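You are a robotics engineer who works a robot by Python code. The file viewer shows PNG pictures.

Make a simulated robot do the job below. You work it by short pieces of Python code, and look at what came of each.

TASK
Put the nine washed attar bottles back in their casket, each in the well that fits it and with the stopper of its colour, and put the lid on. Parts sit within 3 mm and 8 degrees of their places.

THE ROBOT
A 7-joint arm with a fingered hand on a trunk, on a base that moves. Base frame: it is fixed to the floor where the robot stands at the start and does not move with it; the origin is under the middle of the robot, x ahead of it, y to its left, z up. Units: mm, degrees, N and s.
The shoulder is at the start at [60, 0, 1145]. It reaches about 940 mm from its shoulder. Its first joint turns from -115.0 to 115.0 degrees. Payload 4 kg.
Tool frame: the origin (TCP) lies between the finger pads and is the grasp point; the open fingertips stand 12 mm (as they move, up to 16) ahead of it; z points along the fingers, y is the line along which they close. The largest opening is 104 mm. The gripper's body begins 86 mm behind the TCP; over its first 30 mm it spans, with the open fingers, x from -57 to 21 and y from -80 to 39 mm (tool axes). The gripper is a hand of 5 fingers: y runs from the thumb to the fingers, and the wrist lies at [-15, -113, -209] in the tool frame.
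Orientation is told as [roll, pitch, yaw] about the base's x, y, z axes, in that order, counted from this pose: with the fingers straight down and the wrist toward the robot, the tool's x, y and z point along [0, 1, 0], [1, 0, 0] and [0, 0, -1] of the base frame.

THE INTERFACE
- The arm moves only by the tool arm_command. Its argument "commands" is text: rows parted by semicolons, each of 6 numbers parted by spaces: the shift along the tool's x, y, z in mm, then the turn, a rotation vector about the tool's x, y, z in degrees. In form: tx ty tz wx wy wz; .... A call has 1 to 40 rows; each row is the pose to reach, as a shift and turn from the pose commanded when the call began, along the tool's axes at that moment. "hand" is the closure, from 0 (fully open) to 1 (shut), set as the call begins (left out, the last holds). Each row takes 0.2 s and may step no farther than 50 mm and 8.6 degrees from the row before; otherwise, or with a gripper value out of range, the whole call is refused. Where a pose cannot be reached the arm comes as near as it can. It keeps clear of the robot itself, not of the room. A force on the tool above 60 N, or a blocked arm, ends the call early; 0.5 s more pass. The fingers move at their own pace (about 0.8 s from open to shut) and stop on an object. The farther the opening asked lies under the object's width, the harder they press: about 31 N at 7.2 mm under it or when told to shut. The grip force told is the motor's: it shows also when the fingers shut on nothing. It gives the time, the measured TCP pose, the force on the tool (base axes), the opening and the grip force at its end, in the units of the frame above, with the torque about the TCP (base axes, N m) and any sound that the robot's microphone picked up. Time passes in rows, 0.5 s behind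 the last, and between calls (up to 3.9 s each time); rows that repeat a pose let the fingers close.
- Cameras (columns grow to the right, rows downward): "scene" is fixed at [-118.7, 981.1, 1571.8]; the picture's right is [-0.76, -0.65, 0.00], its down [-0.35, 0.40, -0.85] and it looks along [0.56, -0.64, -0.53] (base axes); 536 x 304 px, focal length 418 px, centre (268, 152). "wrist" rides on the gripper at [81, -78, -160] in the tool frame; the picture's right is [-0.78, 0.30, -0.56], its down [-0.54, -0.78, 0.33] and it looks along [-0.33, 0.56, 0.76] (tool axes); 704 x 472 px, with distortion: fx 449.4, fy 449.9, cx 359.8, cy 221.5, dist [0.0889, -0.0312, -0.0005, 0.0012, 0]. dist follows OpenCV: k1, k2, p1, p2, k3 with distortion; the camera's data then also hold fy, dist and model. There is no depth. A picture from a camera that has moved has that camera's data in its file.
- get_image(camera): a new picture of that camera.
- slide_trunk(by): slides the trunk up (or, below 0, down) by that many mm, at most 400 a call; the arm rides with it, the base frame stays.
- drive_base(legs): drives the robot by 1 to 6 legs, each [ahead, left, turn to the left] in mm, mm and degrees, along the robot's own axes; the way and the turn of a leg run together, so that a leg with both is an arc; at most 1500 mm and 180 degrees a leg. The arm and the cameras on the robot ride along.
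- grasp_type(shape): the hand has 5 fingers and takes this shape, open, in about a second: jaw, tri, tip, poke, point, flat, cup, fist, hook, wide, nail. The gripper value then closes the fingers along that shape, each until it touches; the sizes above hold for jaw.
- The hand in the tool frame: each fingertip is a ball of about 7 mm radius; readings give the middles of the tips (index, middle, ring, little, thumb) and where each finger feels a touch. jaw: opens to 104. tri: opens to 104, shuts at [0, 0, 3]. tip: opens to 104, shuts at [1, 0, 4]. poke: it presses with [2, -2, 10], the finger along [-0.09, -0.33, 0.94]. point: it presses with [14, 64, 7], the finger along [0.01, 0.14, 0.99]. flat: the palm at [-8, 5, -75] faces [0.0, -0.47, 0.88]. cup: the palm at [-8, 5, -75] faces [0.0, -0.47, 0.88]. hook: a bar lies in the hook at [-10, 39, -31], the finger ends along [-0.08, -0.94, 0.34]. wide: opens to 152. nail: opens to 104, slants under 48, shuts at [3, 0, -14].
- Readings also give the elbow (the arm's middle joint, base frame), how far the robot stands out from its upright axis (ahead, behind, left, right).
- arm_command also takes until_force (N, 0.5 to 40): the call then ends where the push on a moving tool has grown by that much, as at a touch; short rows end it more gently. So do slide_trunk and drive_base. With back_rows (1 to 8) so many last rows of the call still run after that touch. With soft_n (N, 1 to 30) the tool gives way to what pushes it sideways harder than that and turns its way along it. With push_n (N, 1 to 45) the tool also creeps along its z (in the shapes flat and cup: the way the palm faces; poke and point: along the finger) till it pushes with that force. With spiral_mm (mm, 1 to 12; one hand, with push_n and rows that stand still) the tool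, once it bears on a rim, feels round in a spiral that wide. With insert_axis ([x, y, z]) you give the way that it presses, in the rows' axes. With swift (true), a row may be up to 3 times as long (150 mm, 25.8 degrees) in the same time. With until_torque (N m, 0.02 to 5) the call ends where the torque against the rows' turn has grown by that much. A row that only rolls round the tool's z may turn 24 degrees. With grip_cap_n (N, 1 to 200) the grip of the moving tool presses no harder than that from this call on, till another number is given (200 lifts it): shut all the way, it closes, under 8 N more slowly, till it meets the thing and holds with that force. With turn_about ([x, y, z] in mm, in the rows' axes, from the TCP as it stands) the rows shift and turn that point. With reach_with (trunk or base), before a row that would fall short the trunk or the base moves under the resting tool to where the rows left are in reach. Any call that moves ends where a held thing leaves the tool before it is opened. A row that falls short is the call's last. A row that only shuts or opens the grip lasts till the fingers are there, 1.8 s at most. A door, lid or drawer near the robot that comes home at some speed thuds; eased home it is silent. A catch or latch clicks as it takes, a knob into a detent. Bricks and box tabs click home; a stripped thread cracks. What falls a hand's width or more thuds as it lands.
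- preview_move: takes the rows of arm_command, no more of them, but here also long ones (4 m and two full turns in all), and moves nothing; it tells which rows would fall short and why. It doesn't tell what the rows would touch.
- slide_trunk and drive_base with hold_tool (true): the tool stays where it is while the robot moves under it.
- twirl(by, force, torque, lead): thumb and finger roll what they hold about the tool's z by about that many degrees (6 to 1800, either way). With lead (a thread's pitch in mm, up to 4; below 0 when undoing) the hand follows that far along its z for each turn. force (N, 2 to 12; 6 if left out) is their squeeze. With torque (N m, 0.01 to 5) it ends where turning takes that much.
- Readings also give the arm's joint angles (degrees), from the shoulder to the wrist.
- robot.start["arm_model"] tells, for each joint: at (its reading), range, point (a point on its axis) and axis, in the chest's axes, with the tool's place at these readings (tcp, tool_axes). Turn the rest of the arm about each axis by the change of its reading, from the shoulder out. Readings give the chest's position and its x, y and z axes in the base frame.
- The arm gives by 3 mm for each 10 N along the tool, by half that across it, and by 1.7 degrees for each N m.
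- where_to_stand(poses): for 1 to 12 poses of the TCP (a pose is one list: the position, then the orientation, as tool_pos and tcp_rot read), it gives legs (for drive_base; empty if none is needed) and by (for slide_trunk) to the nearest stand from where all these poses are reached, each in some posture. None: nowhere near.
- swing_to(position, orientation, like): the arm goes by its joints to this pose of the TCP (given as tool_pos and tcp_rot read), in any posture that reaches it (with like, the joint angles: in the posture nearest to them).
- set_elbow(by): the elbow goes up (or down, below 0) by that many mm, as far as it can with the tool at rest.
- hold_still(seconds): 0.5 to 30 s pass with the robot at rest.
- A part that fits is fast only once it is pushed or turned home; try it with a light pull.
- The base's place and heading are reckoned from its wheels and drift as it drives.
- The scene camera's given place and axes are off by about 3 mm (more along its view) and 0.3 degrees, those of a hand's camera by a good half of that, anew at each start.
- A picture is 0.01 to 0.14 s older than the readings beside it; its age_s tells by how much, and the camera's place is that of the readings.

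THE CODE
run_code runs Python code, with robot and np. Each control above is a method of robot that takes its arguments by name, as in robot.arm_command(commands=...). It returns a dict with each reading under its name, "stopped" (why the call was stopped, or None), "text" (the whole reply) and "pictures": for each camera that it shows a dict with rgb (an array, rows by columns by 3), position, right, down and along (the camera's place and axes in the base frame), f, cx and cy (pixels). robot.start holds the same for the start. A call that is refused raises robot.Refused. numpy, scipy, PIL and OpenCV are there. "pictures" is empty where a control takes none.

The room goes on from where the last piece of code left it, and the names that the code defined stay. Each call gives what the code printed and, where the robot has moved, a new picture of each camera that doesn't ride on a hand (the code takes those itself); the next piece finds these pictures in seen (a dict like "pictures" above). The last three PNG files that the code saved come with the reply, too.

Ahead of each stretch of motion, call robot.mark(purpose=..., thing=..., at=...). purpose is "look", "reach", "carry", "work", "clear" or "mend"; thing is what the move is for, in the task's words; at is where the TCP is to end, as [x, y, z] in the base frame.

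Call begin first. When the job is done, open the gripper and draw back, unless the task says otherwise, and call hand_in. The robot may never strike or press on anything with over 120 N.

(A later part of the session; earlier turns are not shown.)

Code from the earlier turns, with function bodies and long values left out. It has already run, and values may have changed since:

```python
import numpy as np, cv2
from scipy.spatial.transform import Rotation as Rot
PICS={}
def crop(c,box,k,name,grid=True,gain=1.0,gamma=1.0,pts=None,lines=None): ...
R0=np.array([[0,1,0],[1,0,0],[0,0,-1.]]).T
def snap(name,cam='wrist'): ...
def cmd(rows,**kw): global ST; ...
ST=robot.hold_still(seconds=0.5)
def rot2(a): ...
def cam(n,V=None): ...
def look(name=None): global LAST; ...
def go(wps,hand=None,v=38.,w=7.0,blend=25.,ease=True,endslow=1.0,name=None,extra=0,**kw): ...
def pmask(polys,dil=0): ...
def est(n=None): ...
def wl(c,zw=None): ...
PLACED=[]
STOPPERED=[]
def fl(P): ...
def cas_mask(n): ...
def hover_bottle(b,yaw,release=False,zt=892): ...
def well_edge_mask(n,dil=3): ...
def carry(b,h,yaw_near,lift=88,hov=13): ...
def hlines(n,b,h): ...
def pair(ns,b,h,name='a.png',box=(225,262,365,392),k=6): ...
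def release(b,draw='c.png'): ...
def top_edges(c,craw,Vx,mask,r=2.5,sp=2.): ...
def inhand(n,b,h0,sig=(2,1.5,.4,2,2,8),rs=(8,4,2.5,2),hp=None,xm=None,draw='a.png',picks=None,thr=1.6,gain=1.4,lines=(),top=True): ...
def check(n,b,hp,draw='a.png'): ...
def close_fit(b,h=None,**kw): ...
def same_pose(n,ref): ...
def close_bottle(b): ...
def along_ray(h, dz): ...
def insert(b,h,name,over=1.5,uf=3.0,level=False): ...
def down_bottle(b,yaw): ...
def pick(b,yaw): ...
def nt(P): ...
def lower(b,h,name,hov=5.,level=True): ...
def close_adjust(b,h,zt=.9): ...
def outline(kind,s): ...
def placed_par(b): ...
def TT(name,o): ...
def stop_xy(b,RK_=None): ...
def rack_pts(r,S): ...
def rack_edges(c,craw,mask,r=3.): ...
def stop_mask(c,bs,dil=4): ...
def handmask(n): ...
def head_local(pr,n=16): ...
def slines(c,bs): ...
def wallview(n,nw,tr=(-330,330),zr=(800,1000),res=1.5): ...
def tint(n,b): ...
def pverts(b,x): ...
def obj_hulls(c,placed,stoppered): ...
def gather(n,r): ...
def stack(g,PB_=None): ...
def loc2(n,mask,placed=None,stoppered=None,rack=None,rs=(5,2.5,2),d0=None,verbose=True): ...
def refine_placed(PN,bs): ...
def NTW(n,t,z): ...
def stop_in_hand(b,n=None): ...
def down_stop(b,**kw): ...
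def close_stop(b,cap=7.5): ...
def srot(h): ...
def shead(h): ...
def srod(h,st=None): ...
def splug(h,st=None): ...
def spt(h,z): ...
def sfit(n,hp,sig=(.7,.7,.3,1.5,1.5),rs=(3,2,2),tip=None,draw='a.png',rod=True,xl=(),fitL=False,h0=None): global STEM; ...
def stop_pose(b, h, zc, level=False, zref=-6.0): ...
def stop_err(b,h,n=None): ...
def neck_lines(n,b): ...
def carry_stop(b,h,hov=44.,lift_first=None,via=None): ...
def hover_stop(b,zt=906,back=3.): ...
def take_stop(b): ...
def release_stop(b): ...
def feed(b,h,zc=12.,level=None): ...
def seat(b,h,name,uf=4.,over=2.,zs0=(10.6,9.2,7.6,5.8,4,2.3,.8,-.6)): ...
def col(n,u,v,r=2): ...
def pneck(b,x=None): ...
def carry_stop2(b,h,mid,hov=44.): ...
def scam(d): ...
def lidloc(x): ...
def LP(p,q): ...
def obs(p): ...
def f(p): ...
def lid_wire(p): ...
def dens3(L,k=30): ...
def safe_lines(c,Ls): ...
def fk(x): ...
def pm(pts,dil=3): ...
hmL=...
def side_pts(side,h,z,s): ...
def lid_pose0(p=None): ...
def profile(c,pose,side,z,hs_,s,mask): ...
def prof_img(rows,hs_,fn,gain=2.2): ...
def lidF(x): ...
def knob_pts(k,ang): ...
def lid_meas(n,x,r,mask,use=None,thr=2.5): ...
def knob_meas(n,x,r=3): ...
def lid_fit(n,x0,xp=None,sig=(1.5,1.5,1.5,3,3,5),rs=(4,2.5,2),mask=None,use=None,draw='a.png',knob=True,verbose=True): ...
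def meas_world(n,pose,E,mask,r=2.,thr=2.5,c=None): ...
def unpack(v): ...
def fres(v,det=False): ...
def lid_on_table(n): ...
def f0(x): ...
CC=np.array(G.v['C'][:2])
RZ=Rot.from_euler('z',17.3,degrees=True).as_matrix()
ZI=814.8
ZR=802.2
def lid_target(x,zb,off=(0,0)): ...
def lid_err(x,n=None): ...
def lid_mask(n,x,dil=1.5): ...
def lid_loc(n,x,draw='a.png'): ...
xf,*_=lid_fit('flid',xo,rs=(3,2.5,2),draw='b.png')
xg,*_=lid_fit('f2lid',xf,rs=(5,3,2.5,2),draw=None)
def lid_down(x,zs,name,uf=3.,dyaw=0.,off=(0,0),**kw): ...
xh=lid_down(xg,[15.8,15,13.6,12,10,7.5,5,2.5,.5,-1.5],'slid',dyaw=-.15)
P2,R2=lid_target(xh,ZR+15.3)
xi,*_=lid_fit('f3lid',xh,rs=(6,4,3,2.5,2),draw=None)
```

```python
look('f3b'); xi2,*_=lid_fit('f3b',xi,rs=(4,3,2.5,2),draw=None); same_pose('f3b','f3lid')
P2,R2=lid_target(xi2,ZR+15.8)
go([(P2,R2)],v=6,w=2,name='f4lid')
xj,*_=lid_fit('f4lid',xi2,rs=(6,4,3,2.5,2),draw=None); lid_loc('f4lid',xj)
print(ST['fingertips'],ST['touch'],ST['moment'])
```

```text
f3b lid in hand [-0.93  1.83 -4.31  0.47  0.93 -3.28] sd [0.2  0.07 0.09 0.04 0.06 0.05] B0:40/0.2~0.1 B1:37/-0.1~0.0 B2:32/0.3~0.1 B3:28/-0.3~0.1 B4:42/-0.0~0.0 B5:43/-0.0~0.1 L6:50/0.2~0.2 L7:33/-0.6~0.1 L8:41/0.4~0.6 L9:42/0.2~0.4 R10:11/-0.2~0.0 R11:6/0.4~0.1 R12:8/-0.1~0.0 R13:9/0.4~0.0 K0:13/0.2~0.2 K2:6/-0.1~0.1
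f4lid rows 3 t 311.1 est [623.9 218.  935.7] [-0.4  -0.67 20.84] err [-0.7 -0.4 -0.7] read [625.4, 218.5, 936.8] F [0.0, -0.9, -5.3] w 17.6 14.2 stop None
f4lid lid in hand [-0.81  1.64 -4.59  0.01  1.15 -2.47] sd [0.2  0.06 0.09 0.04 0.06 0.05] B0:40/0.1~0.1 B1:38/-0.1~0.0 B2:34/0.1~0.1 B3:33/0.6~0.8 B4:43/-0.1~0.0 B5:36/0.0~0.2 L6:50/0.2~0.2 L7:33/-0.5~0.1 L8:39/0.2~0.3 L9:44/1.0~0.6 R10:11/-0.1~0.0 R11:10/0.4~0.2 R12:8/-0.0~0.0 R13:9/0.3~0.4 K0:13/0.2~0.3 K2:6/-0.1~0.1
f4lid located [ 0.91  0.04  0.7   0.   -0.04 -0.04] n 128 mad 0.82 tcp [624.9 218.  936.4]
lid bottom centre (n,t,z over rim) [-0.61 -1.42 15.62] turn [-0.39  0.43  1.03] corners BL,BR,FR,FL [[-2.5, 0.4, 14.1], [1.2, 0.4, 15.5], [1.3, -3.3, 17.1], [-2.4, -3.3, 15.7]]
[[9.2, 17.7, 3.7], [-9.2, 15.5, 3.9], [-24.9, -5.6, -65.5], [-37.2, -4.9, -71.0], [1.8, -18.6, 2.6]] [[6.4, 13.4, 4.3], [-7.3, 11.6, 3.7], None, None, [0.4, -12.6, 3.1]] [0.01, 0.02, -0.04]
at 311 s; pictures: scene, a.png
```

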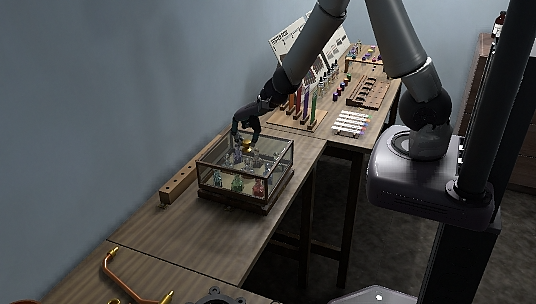

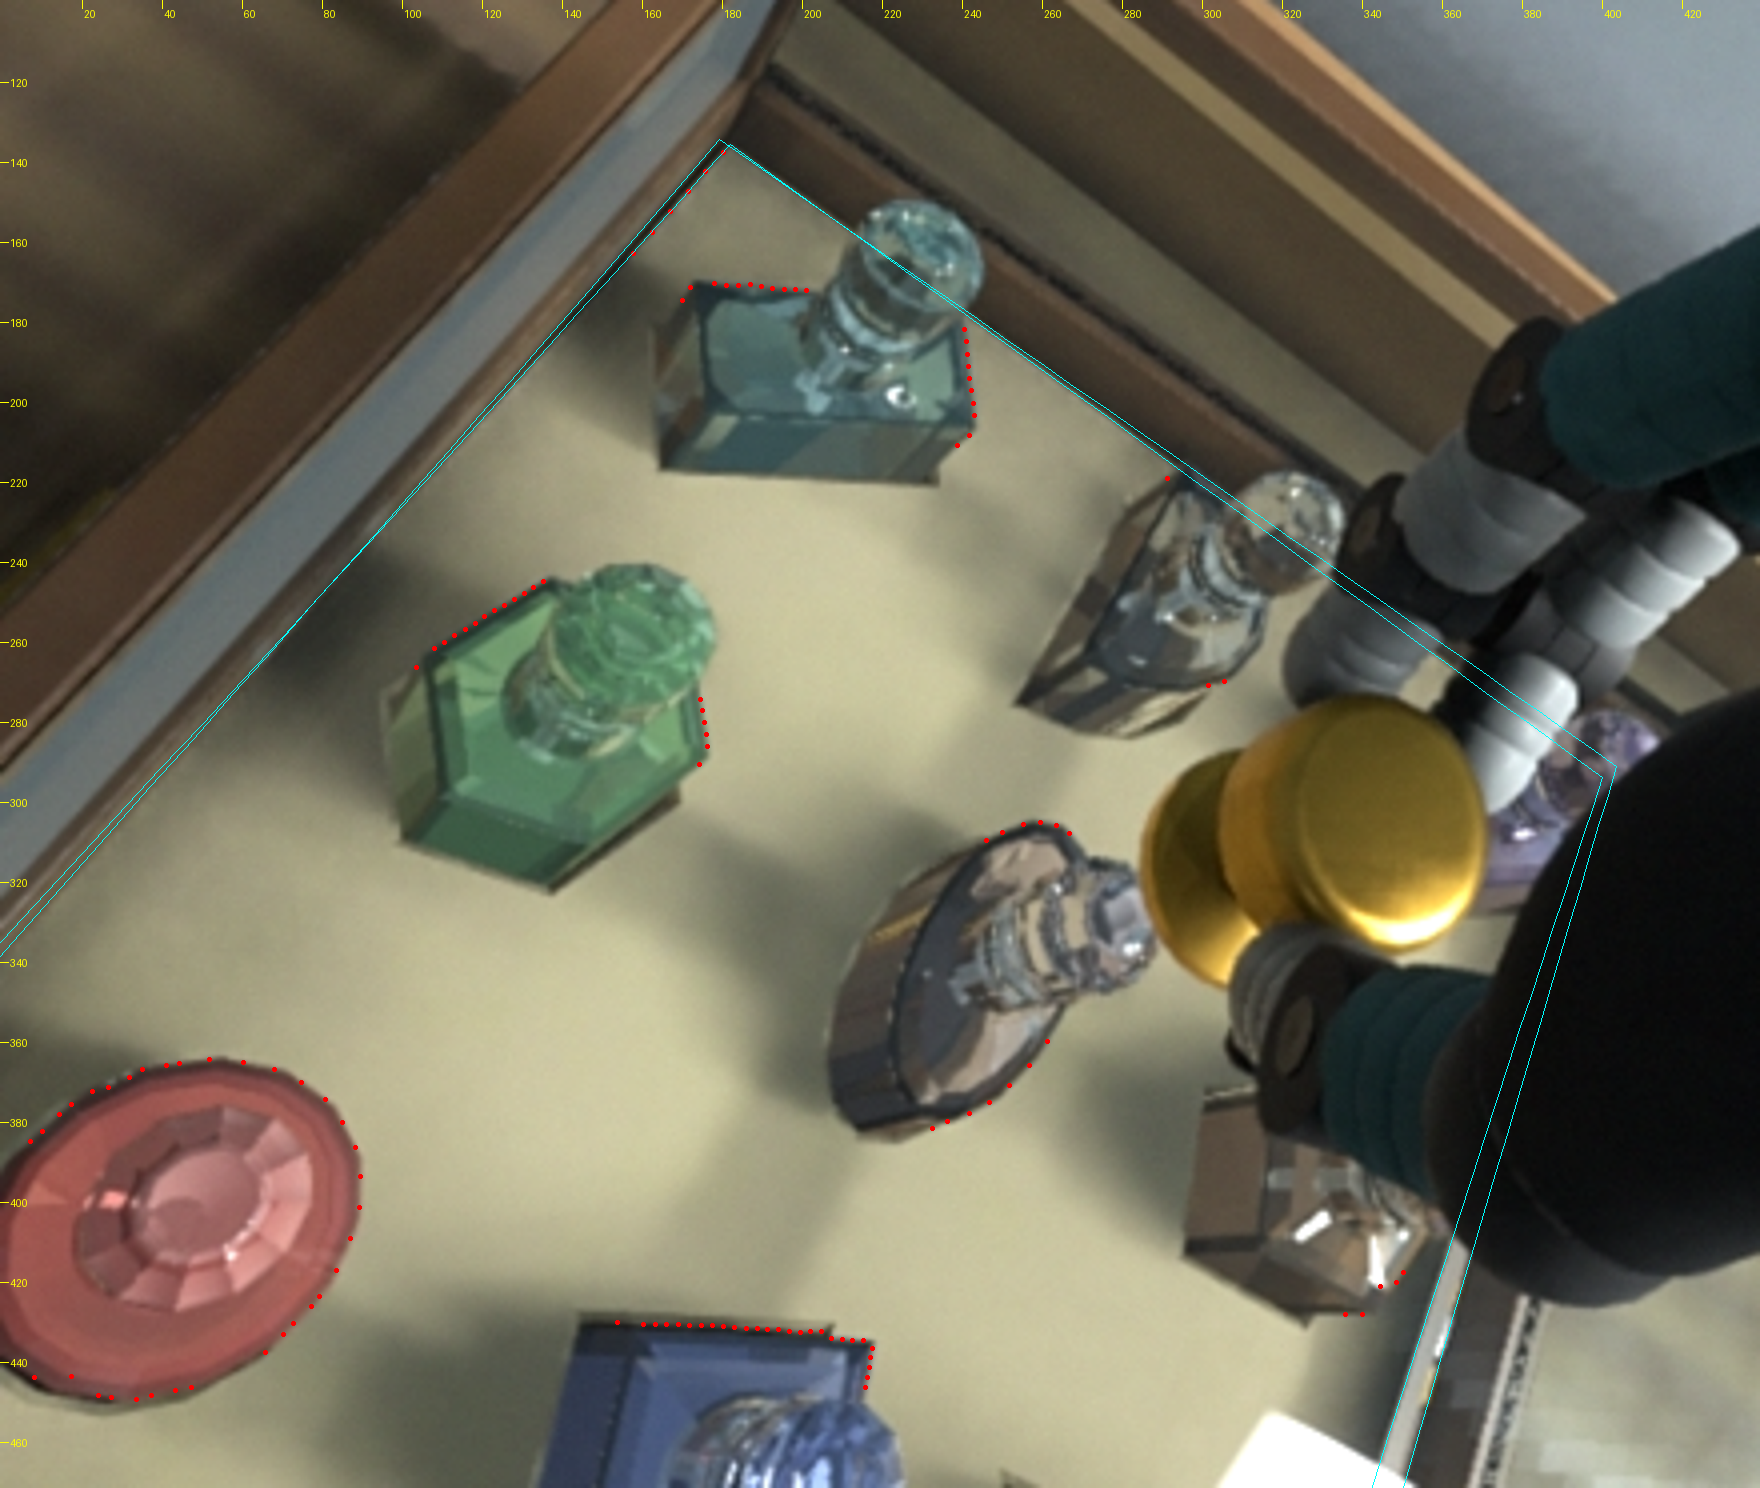

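```python
def lid_target2(x,z,off,tilt):
    O,Rl=lidF(x); Tl=Rot.from_rotvec(np.radians(tilt)*np.array([-1,1,0])/np.sqrt(2)).as_matrix()
    F=RZ@Tl@Rl.T; return np.r_[CC+rot2(17.3)@np.array(off,float),ZR+z]-F@O,F@R0
Tl=Rot.from_rotvec(np.radians(2.4)*np.array([-1,1,0])/np.sqrt(2)).as_matrix(); print('BL dips',(Tl@[103.4,103.4,0])[2].round(1))
def lid_path(x,path,name,uf=3.5,**kw):
    P,R=est(); rows=[]
    for z,o,tl in path:
        Pt,Rt=lid_target2(x,z,(o,o),tl); rows.append(np.r_[R.T@(Pt-P),np.degrees(Rot.from_matrix(R.T@Rt).as_rotvec())])
    cmd(np.array(rows),until_force=uf,**kw); look(name)
    print('t',ST['time_s'],'stop',ST['stopped'],'F',ST['force'],ST['moment'],'w',ST['gripper_width'],ST['gripper_force'],'HEARD',ST.get('heard'),ST['fingertips'],ST['tool_pos'])
    x2,*_=lid_fit(name,x,rs=(7,5,3,2.5,2),draw='b.png'); lid_loc(name,x2); return x2
robot.mark(purpose='carry',thing='lid',at=fl(lid_target(xj,ZR)[0]))
path=[(16.3,1.5,.6),(16.5,3.5,1.0),(16,4,1.9),(15,3.5,2.7),(14.4,1.8,2.8),(14.1,0,2.8),(13.8,-1.8,2.8),(12.8,-2.4,2.7),(11.2,-2.4,2.4),(9.5,-2,1.9),(7.5,-1.5,1.3),(5.3,-.7,.6),(3,0,0),(.8,0,0),(-1.5,0,0)]
xk=lid_path(xj,path,'s2lid')
```

```text
BL dips -6.1
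t 314.8 stop stopped in row 15: the force on the tool changed by as much as was asked; the commanded pose now lies on the row's line, as far along as the tool got F [0.5, 0.3, -3.9] [-0.02, 0.02, -0.01] w 18.7 14.2 HEARD None [[9.2, 17.7, 3.7], [-9.2, 15.5, 3.9], [-24.9, -5.6, -65.5], [-37.2, -4.9, -71.0], [-0.3, -18.5, 3.6]] [625.7, 219.0, 923.0]
s2lid lid in hand [-0.99  1.48 -4.51  0.11  1.35 -2.06] sd [0.21 0.06 0.09 0.04 0.07 0.05] B0:41/0.1~0.1 B1:11/0.0~0.0 B2:40/-0.0~0.1 B3:10/1.4~0.5 B4:38/-0.1~0.0 B5:36/-0.1~0.1 L6:50/0.3~0.3 L7:33/-0.4~0.1 L8:41/0.5~0.6 L9:39/-0.1~0.3 R10:12/-0.1~0.0 R11:10/0.4~0.1 R12:8/-0.1~0.0 K0:13/0.1~0.3 K2:6/-0.2~0.3
s2lid located [ 0.38 -0.84  0.4   0.02 -0.04 -0.03] n 124 mad 0.79 tcp [624.7 218.5 923.1]
lid bottom centre (n,t,z over rim) [-0.24 -0.17  2.37] turn [0.02 0.15 0.22] corners BL,BR,FR,FL [[-0.6, 0.2, 2.1], [0.1, 0.2, 2.1], [0.2, -0.6, 2.6], [-0.6, -0.6, 2.7]]
at 315 s; pictures: scene, b.png, a.png
```

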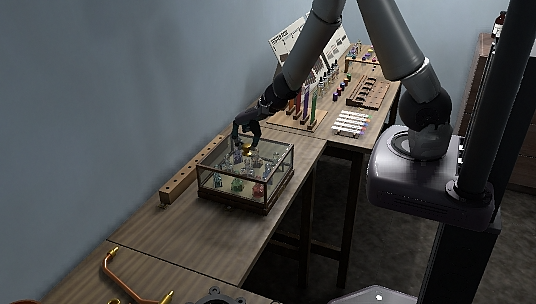

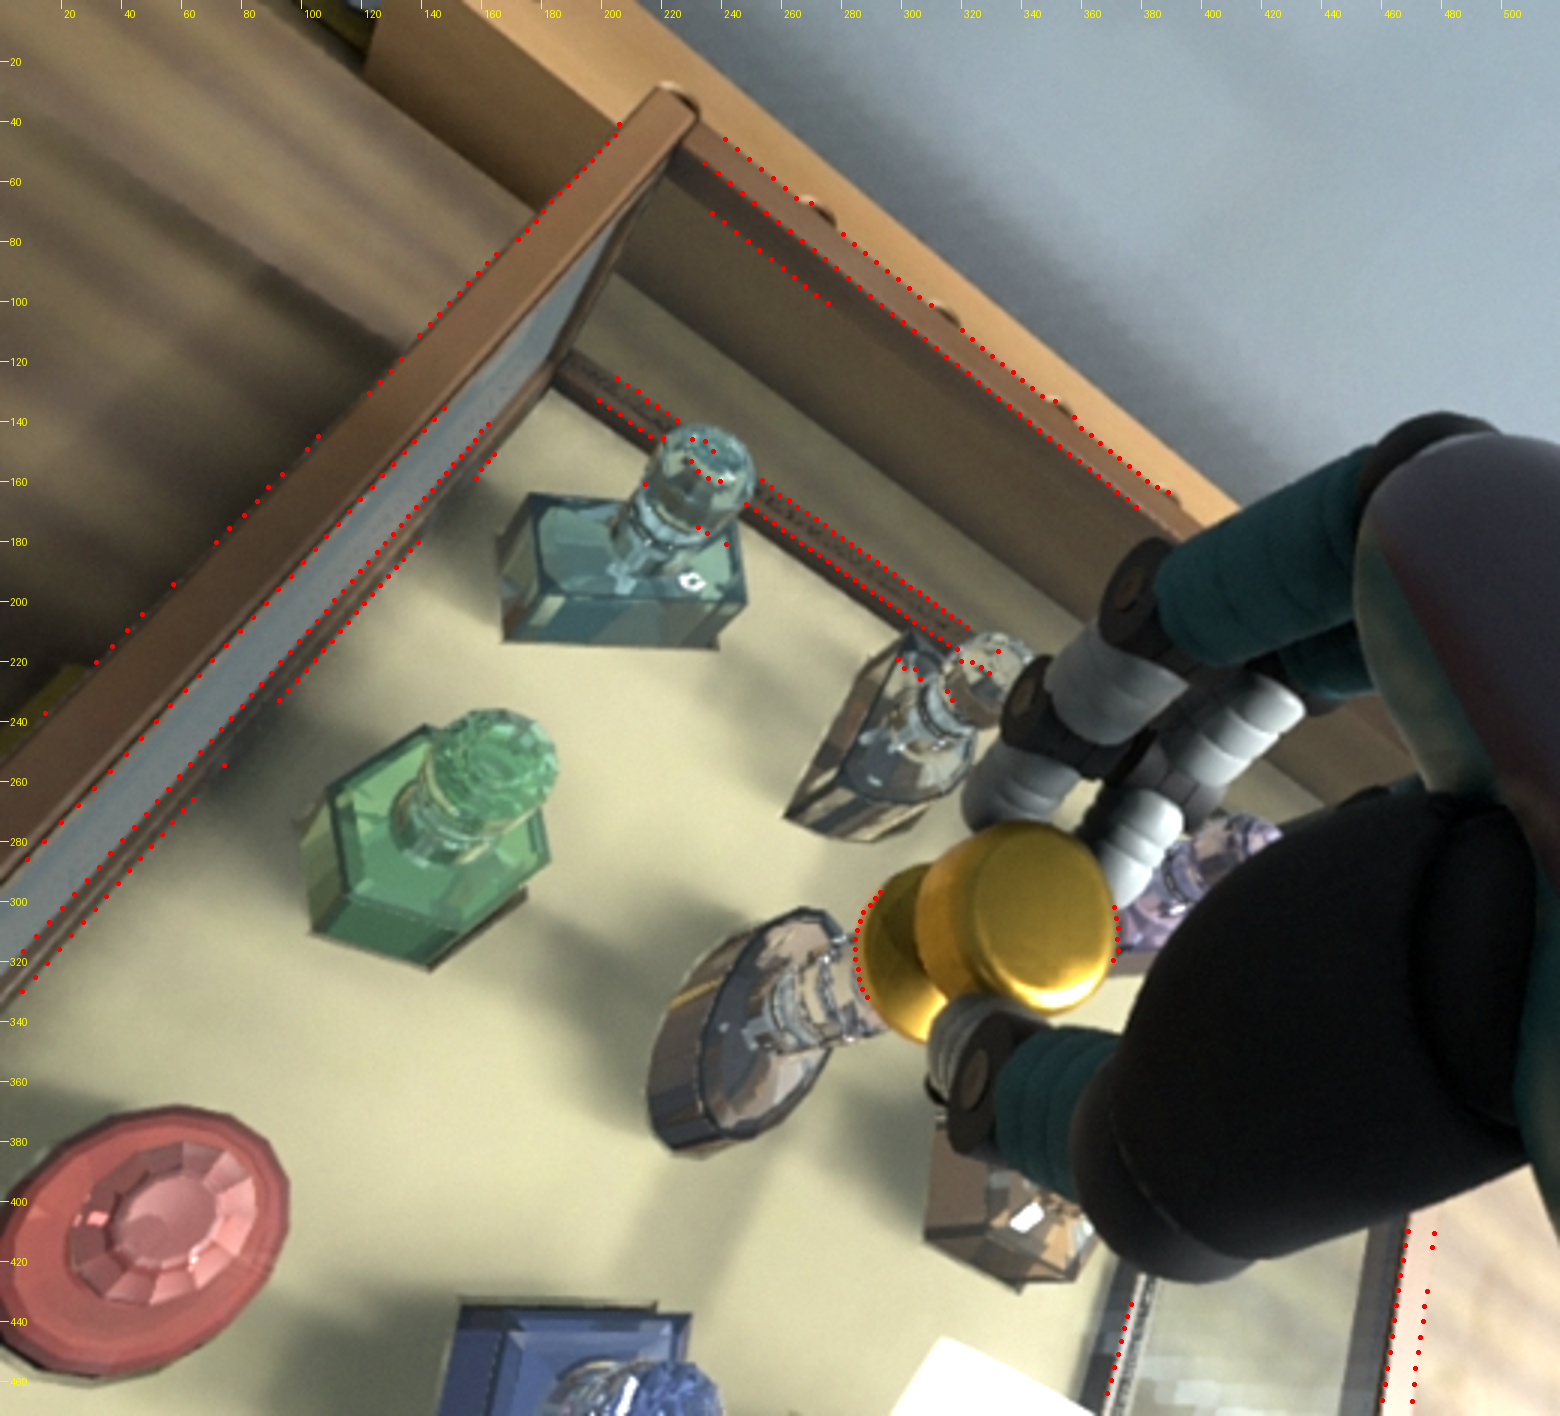

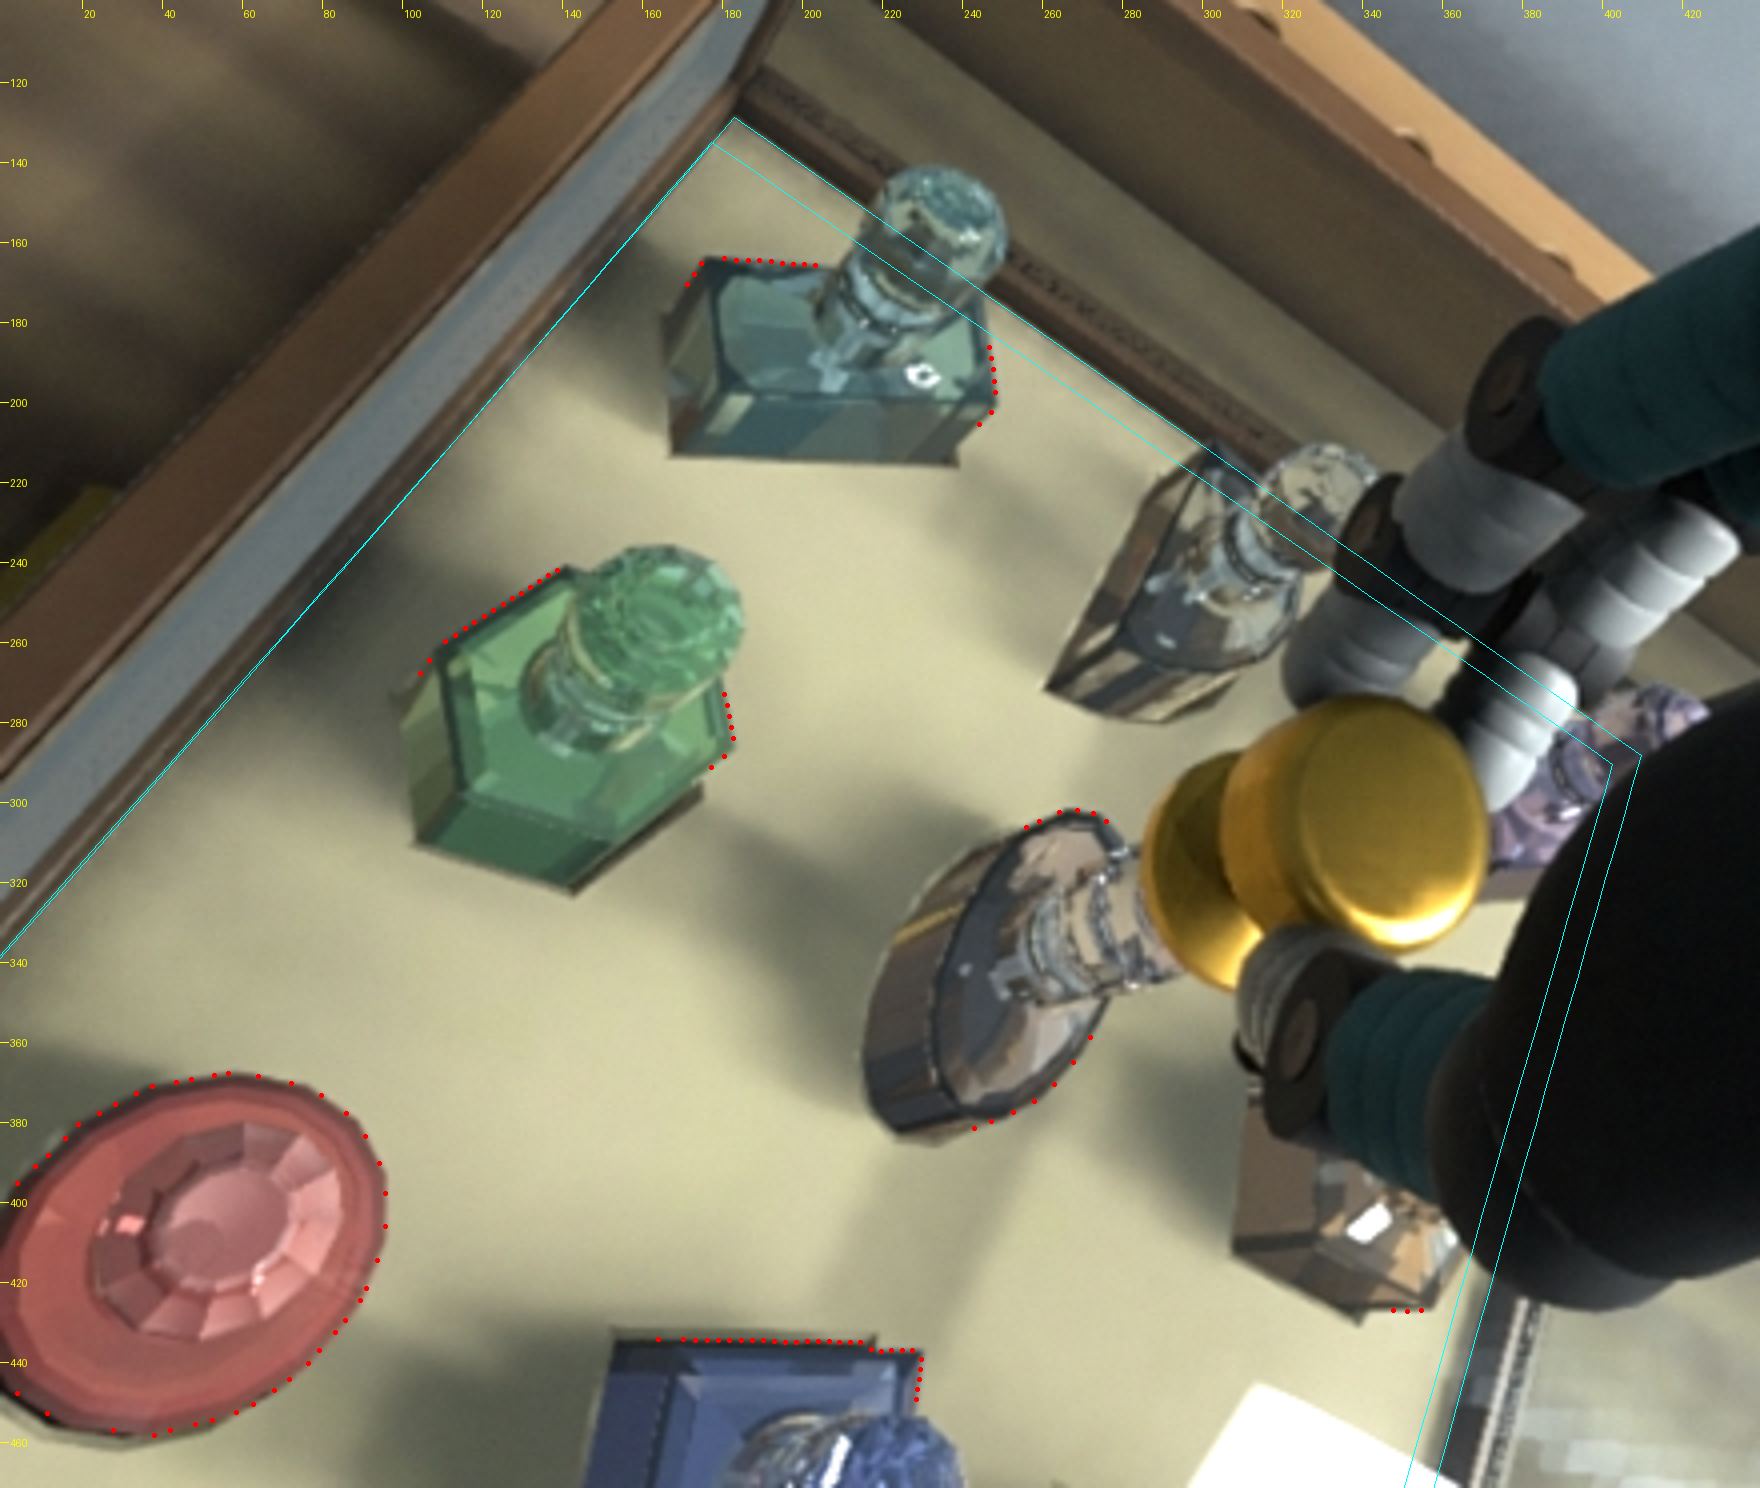

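```python
robot.mark(purpose='work',thing='lid',at=fl(est()[0]-[0,0,2]))
P,R=est(); cmd(np.array([np.r_[R.T@[0,0,-z],0,0,0] for z in (1,2,3,4,5,6,7)]),until_force=11); look('plid')
print('t',ST['time_s'],'stop',ST['stopped'],'F',ST['force'],ST['moment'],'w',ST['gripper_width'],ST['gripper_force'],'HEARD',ST.get('heard'),ST['tool_pos'])
USE=[0,1,2,4,5,6,7,8,10,11,12]
xl,*_=lid_fit('plid',xk,rs=(5,3,2.5,2),draw=None,use=USE); lid_loc('plid',xl)
snap('sc_p','scene'); crop(PICS['sc_p'],(180,110,310,230),10,'b.png',gain=1.7)
```

```text
t 316.5 stop stopped in row 6: the force on the tool changed by as much as was asked; the commanded pose now lies on the row's line, as far along as the tool got F [0.5, -0.9, -2.3] [-0.02, 0.0, -0.02] w 19.0 13.8 HEARD None [626.0, 219.2, 922.6]
plid lid in hand [-1.29  1.39 -4.18  0.06  1.31 -2.03] sd [0.21 0.07 0.09 0.05 0.07 0.05] B0:40/0.1~0.1 B1:11/-0.1~0.0 B2:39/-0.0~0.1 B4:38/-0.1~0.0 B5:26/0.1~0.2 L6:50/0.2~0.2 L7:33/-0.4~0.1 L8:37/0.3~0.4 R10:11/-0.1~0.0 R11:10/0.4~0.1 R12:8/-0.1~0.0 K0:13/-0.0~0.2 K2:6/-0.2~0.1
plid located [ 0.23 -0.88  0.63  0.02 -0.04 -0.03] n 125 mad 0.81 tcp [624.9 218.7 922.9]
lid bottom centre (n,t,z over rim) [-0.23 -0.21  2.49] turn [-0.01  0.12  0.25] corners BL,BR,FR,FL [[-0.7, 0.2, 2.2], [0.2, 0.2, 2.3], [0.2, -0.7, 2.7], [-0.7, -0.7, 2.7]]
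at 317 s; pictures: scene, a.png, b.png
```

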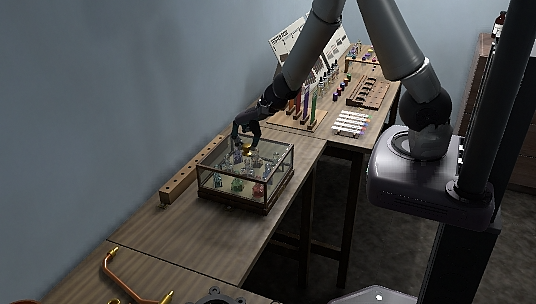

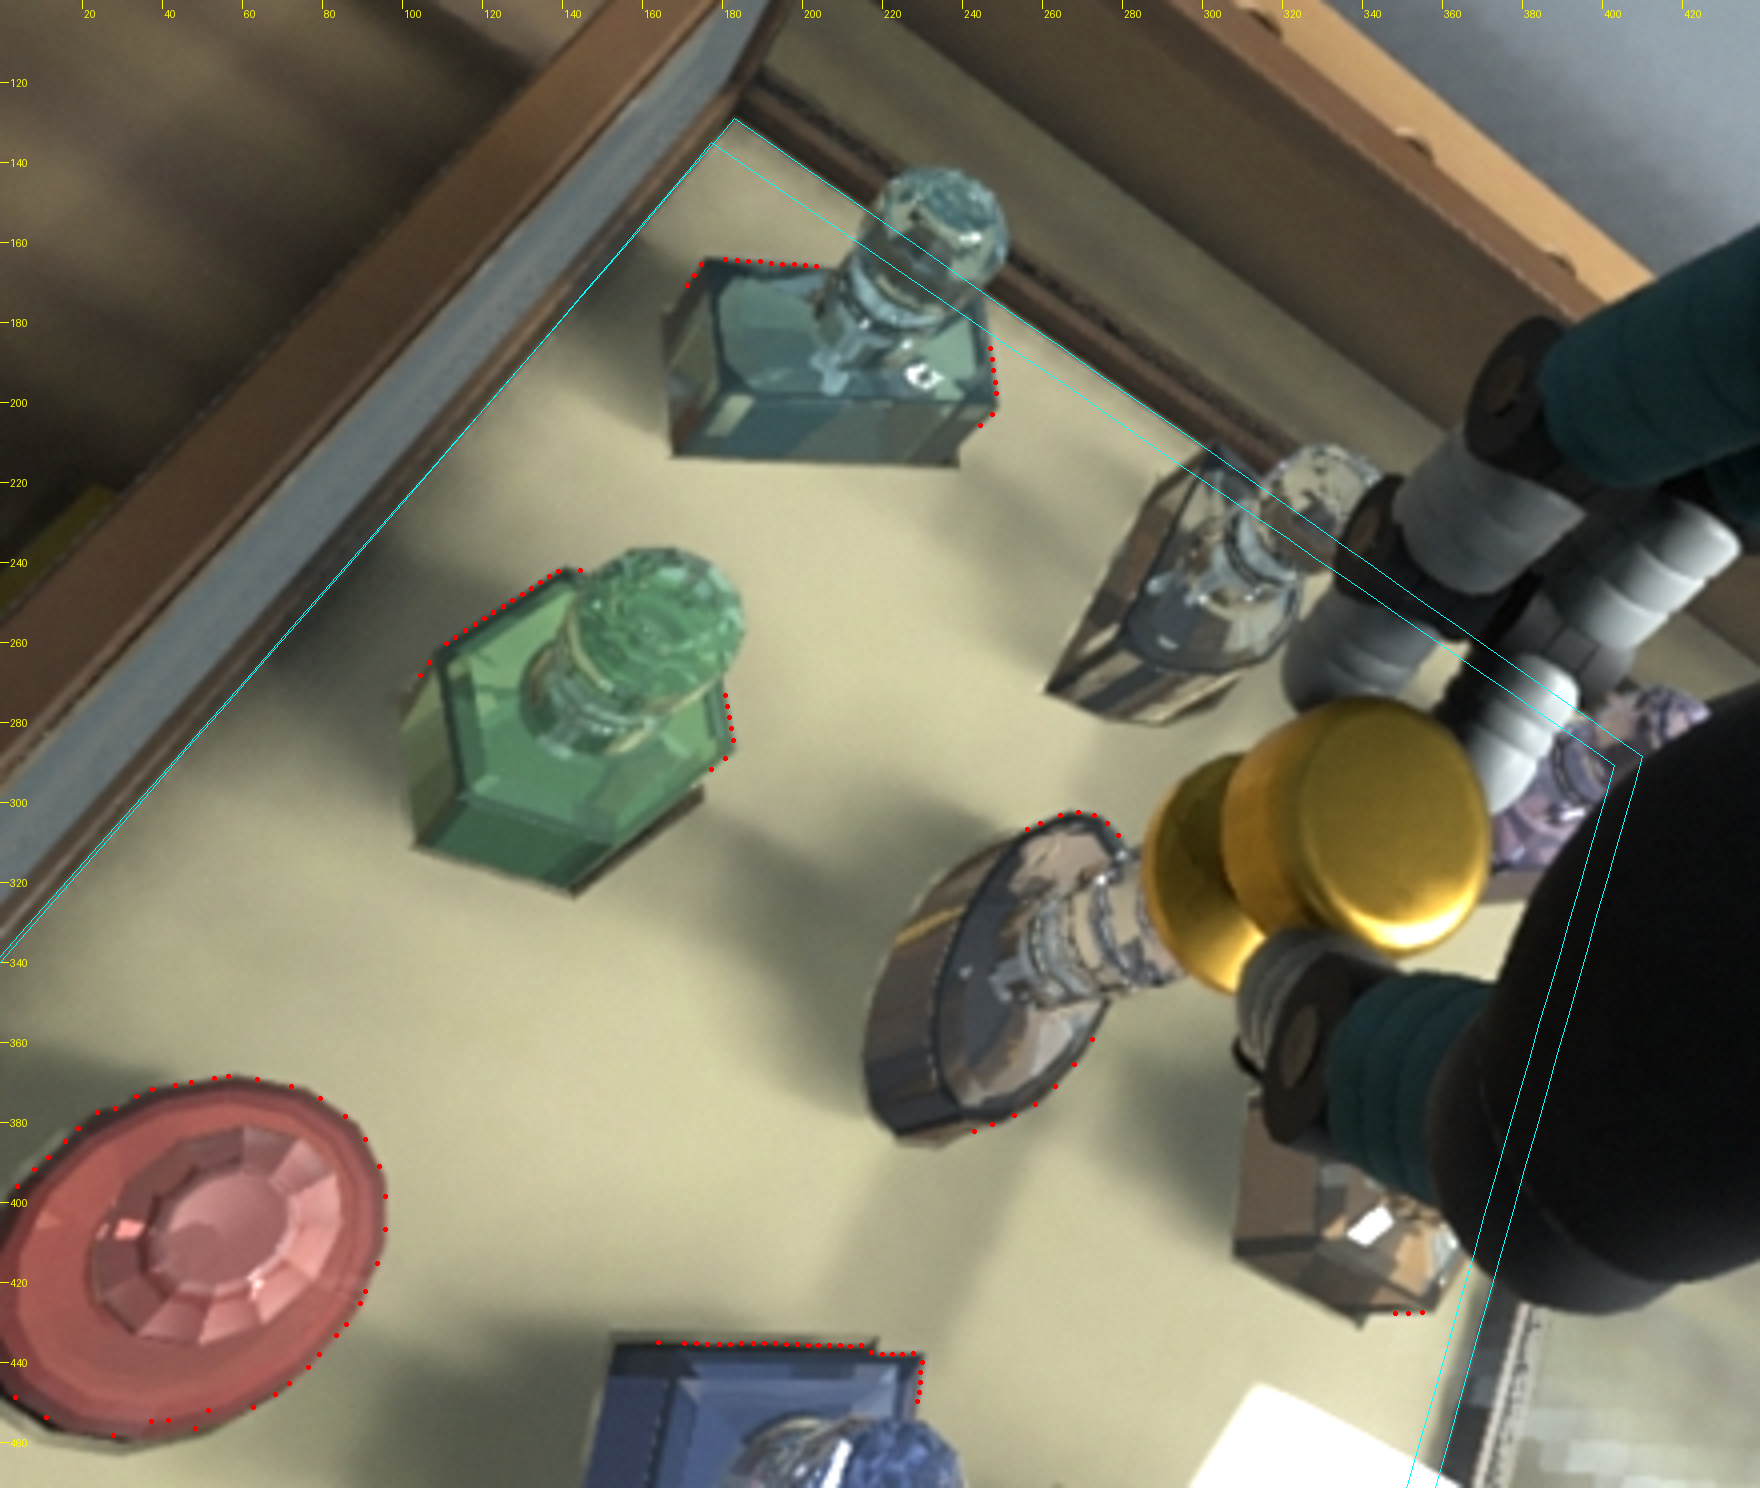

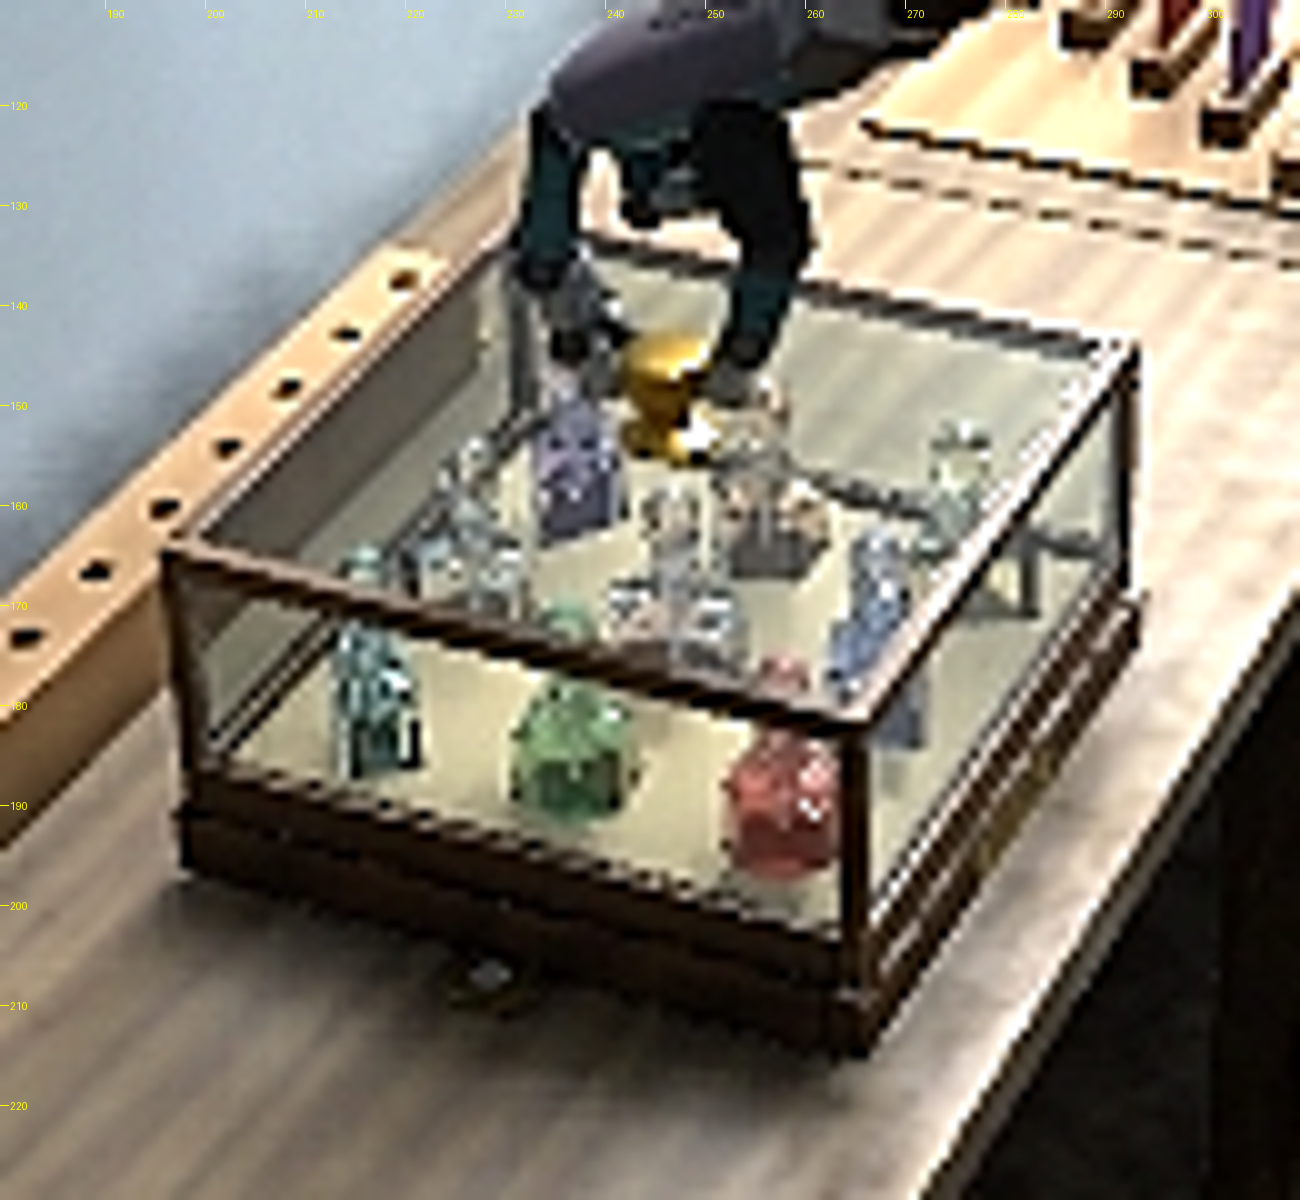

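```python
def ins_meas(n,r=2.5):
    pose=(np.r_[CC,0],RZ); out=[]
    H=obj_hulls(cam(n),PLACED,STOPPERED); m=np.maximum(hmL,pmask([h for b_ in H for h in H[b_]],4)); m=np.maximum(m,pm([(285,472),(305,430),(385,455),(385,472)],3))
    for side,rg in (('L',(-60,98)),('B',(-100,98)),('R',(-60,60))):
        o=meas_world(n,pose,(side,102.28,ZI,rg,-1),m,r=r,thr=6)
        if o is not None: out.append((side,*o))
    return out
def well_meas(n,r=2.):
    # front and right sides of the wells, where the bottles do not hide them
    c=cam(n); g=gather(n,r); return g
c=cam('plid')
crop(PICS['plid'],(0,100,440,472),4,'a.png',gain=1.4,lines=wl(c))
```

```text
at 317 s; pictures: a.png
```

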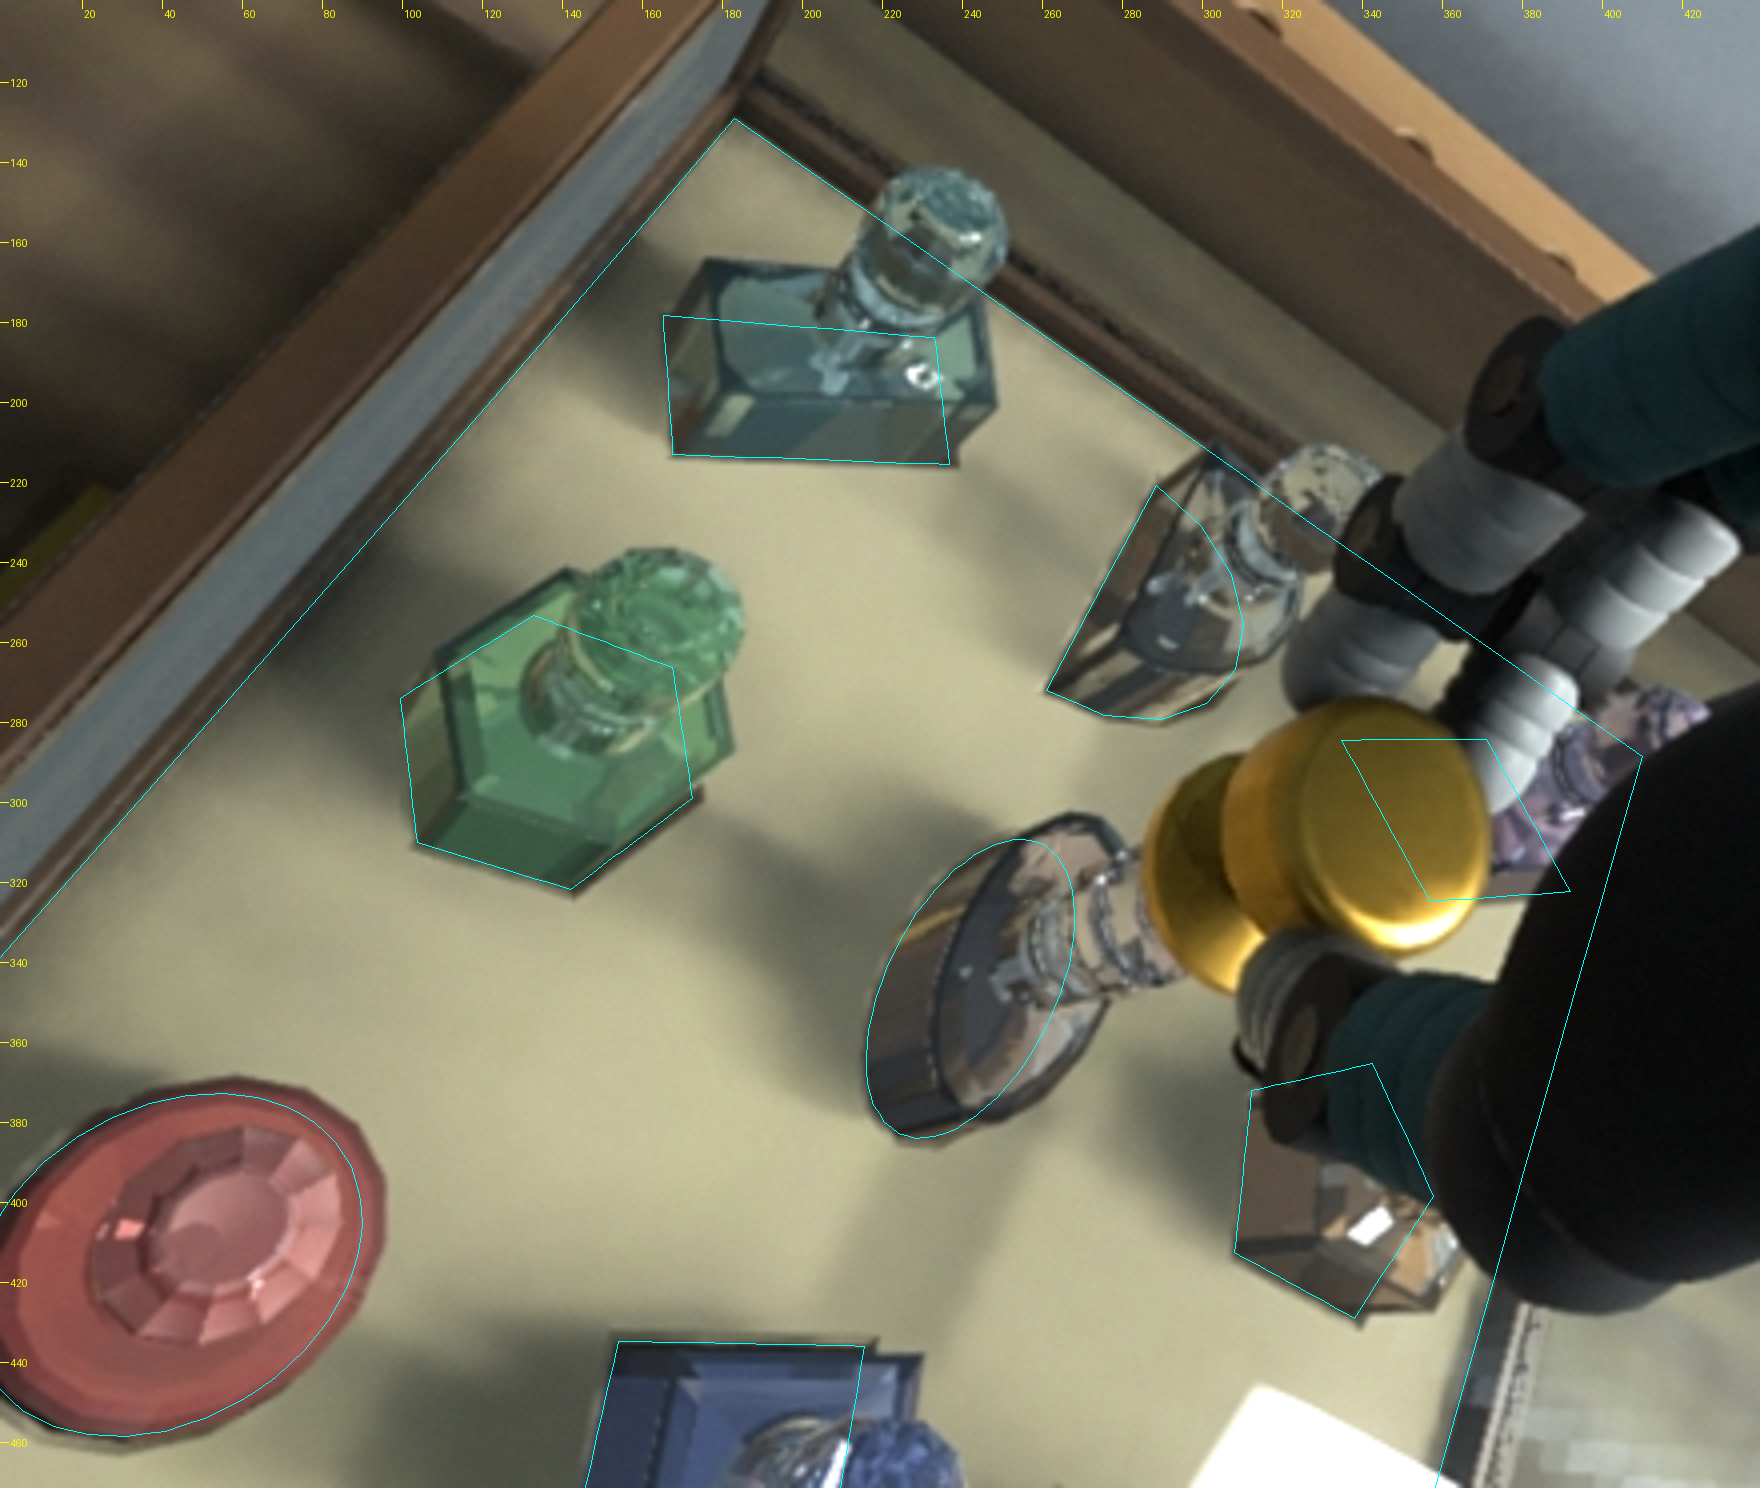

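```python
P,R=est(); cmd(np.array([np.r_[R.T@[0,0,-z],0,0,0] for z in (2,4,5.5,7,8.5,10,11)]),until_force=22); look('p2lid')
print('t',ST['time_s'],'stop',ST['stopped'],'F',ST['force'],ST['moment'],'w',ST['gripper_width'],ST['gripper_force'],'HEARD',ST.get('heard'),ST['tool_pos'])
xm,*_=lid_fit('p2lid',xl,rs=(7,5,3,2.5,2),draw='b.png',use=USE); lid_loc('p2lid',xm,draw=None)
```

```text
t 318.6 stop None F [1.7, 0.0, 2.4] [-0.03, 0.03, -0.01] w 19.4 14.1 HEARD None [625.4, 219.2, 917.6]
p2lid lid in hand [ 5.53  1.21 -4.8   0.14  2.8  -2.11] sd [0.44 0.1  0.17 0.09 0.12 0.06] B0:42/-0.2~0.1 B1:13/-0.1~0.1 B2:40/0.7~0.2 B4:44/-1.0~0.1 B5:35/0.2~0.1 L6:52/1.0~0.5 L7:35/-0.2~0.4 L8:46/-0.0~0.7 R11:12/0.2~0.2 K0:5/0.1~1.8 K2:4/-0.7~1.0
p2lid located [ 0.55 -0.55 -0.06  0.02 -0.04 -0.04] n 126 mad 0.82 tcp [625.2 219.8 918. ]
lid bottom centre (n,t,z over rim) [ 5.35  0.9  -2.86] turn [0.02 1.11 0.18] corners BL,BR,FR,FL [[5.0, 1.2, -4.8], [5.7, 1.2, -4.9], [5.7, 0.6, -0.9], [5.0, 0.6, -0.8]]
at 319 s; pictures: scene, b.png
```

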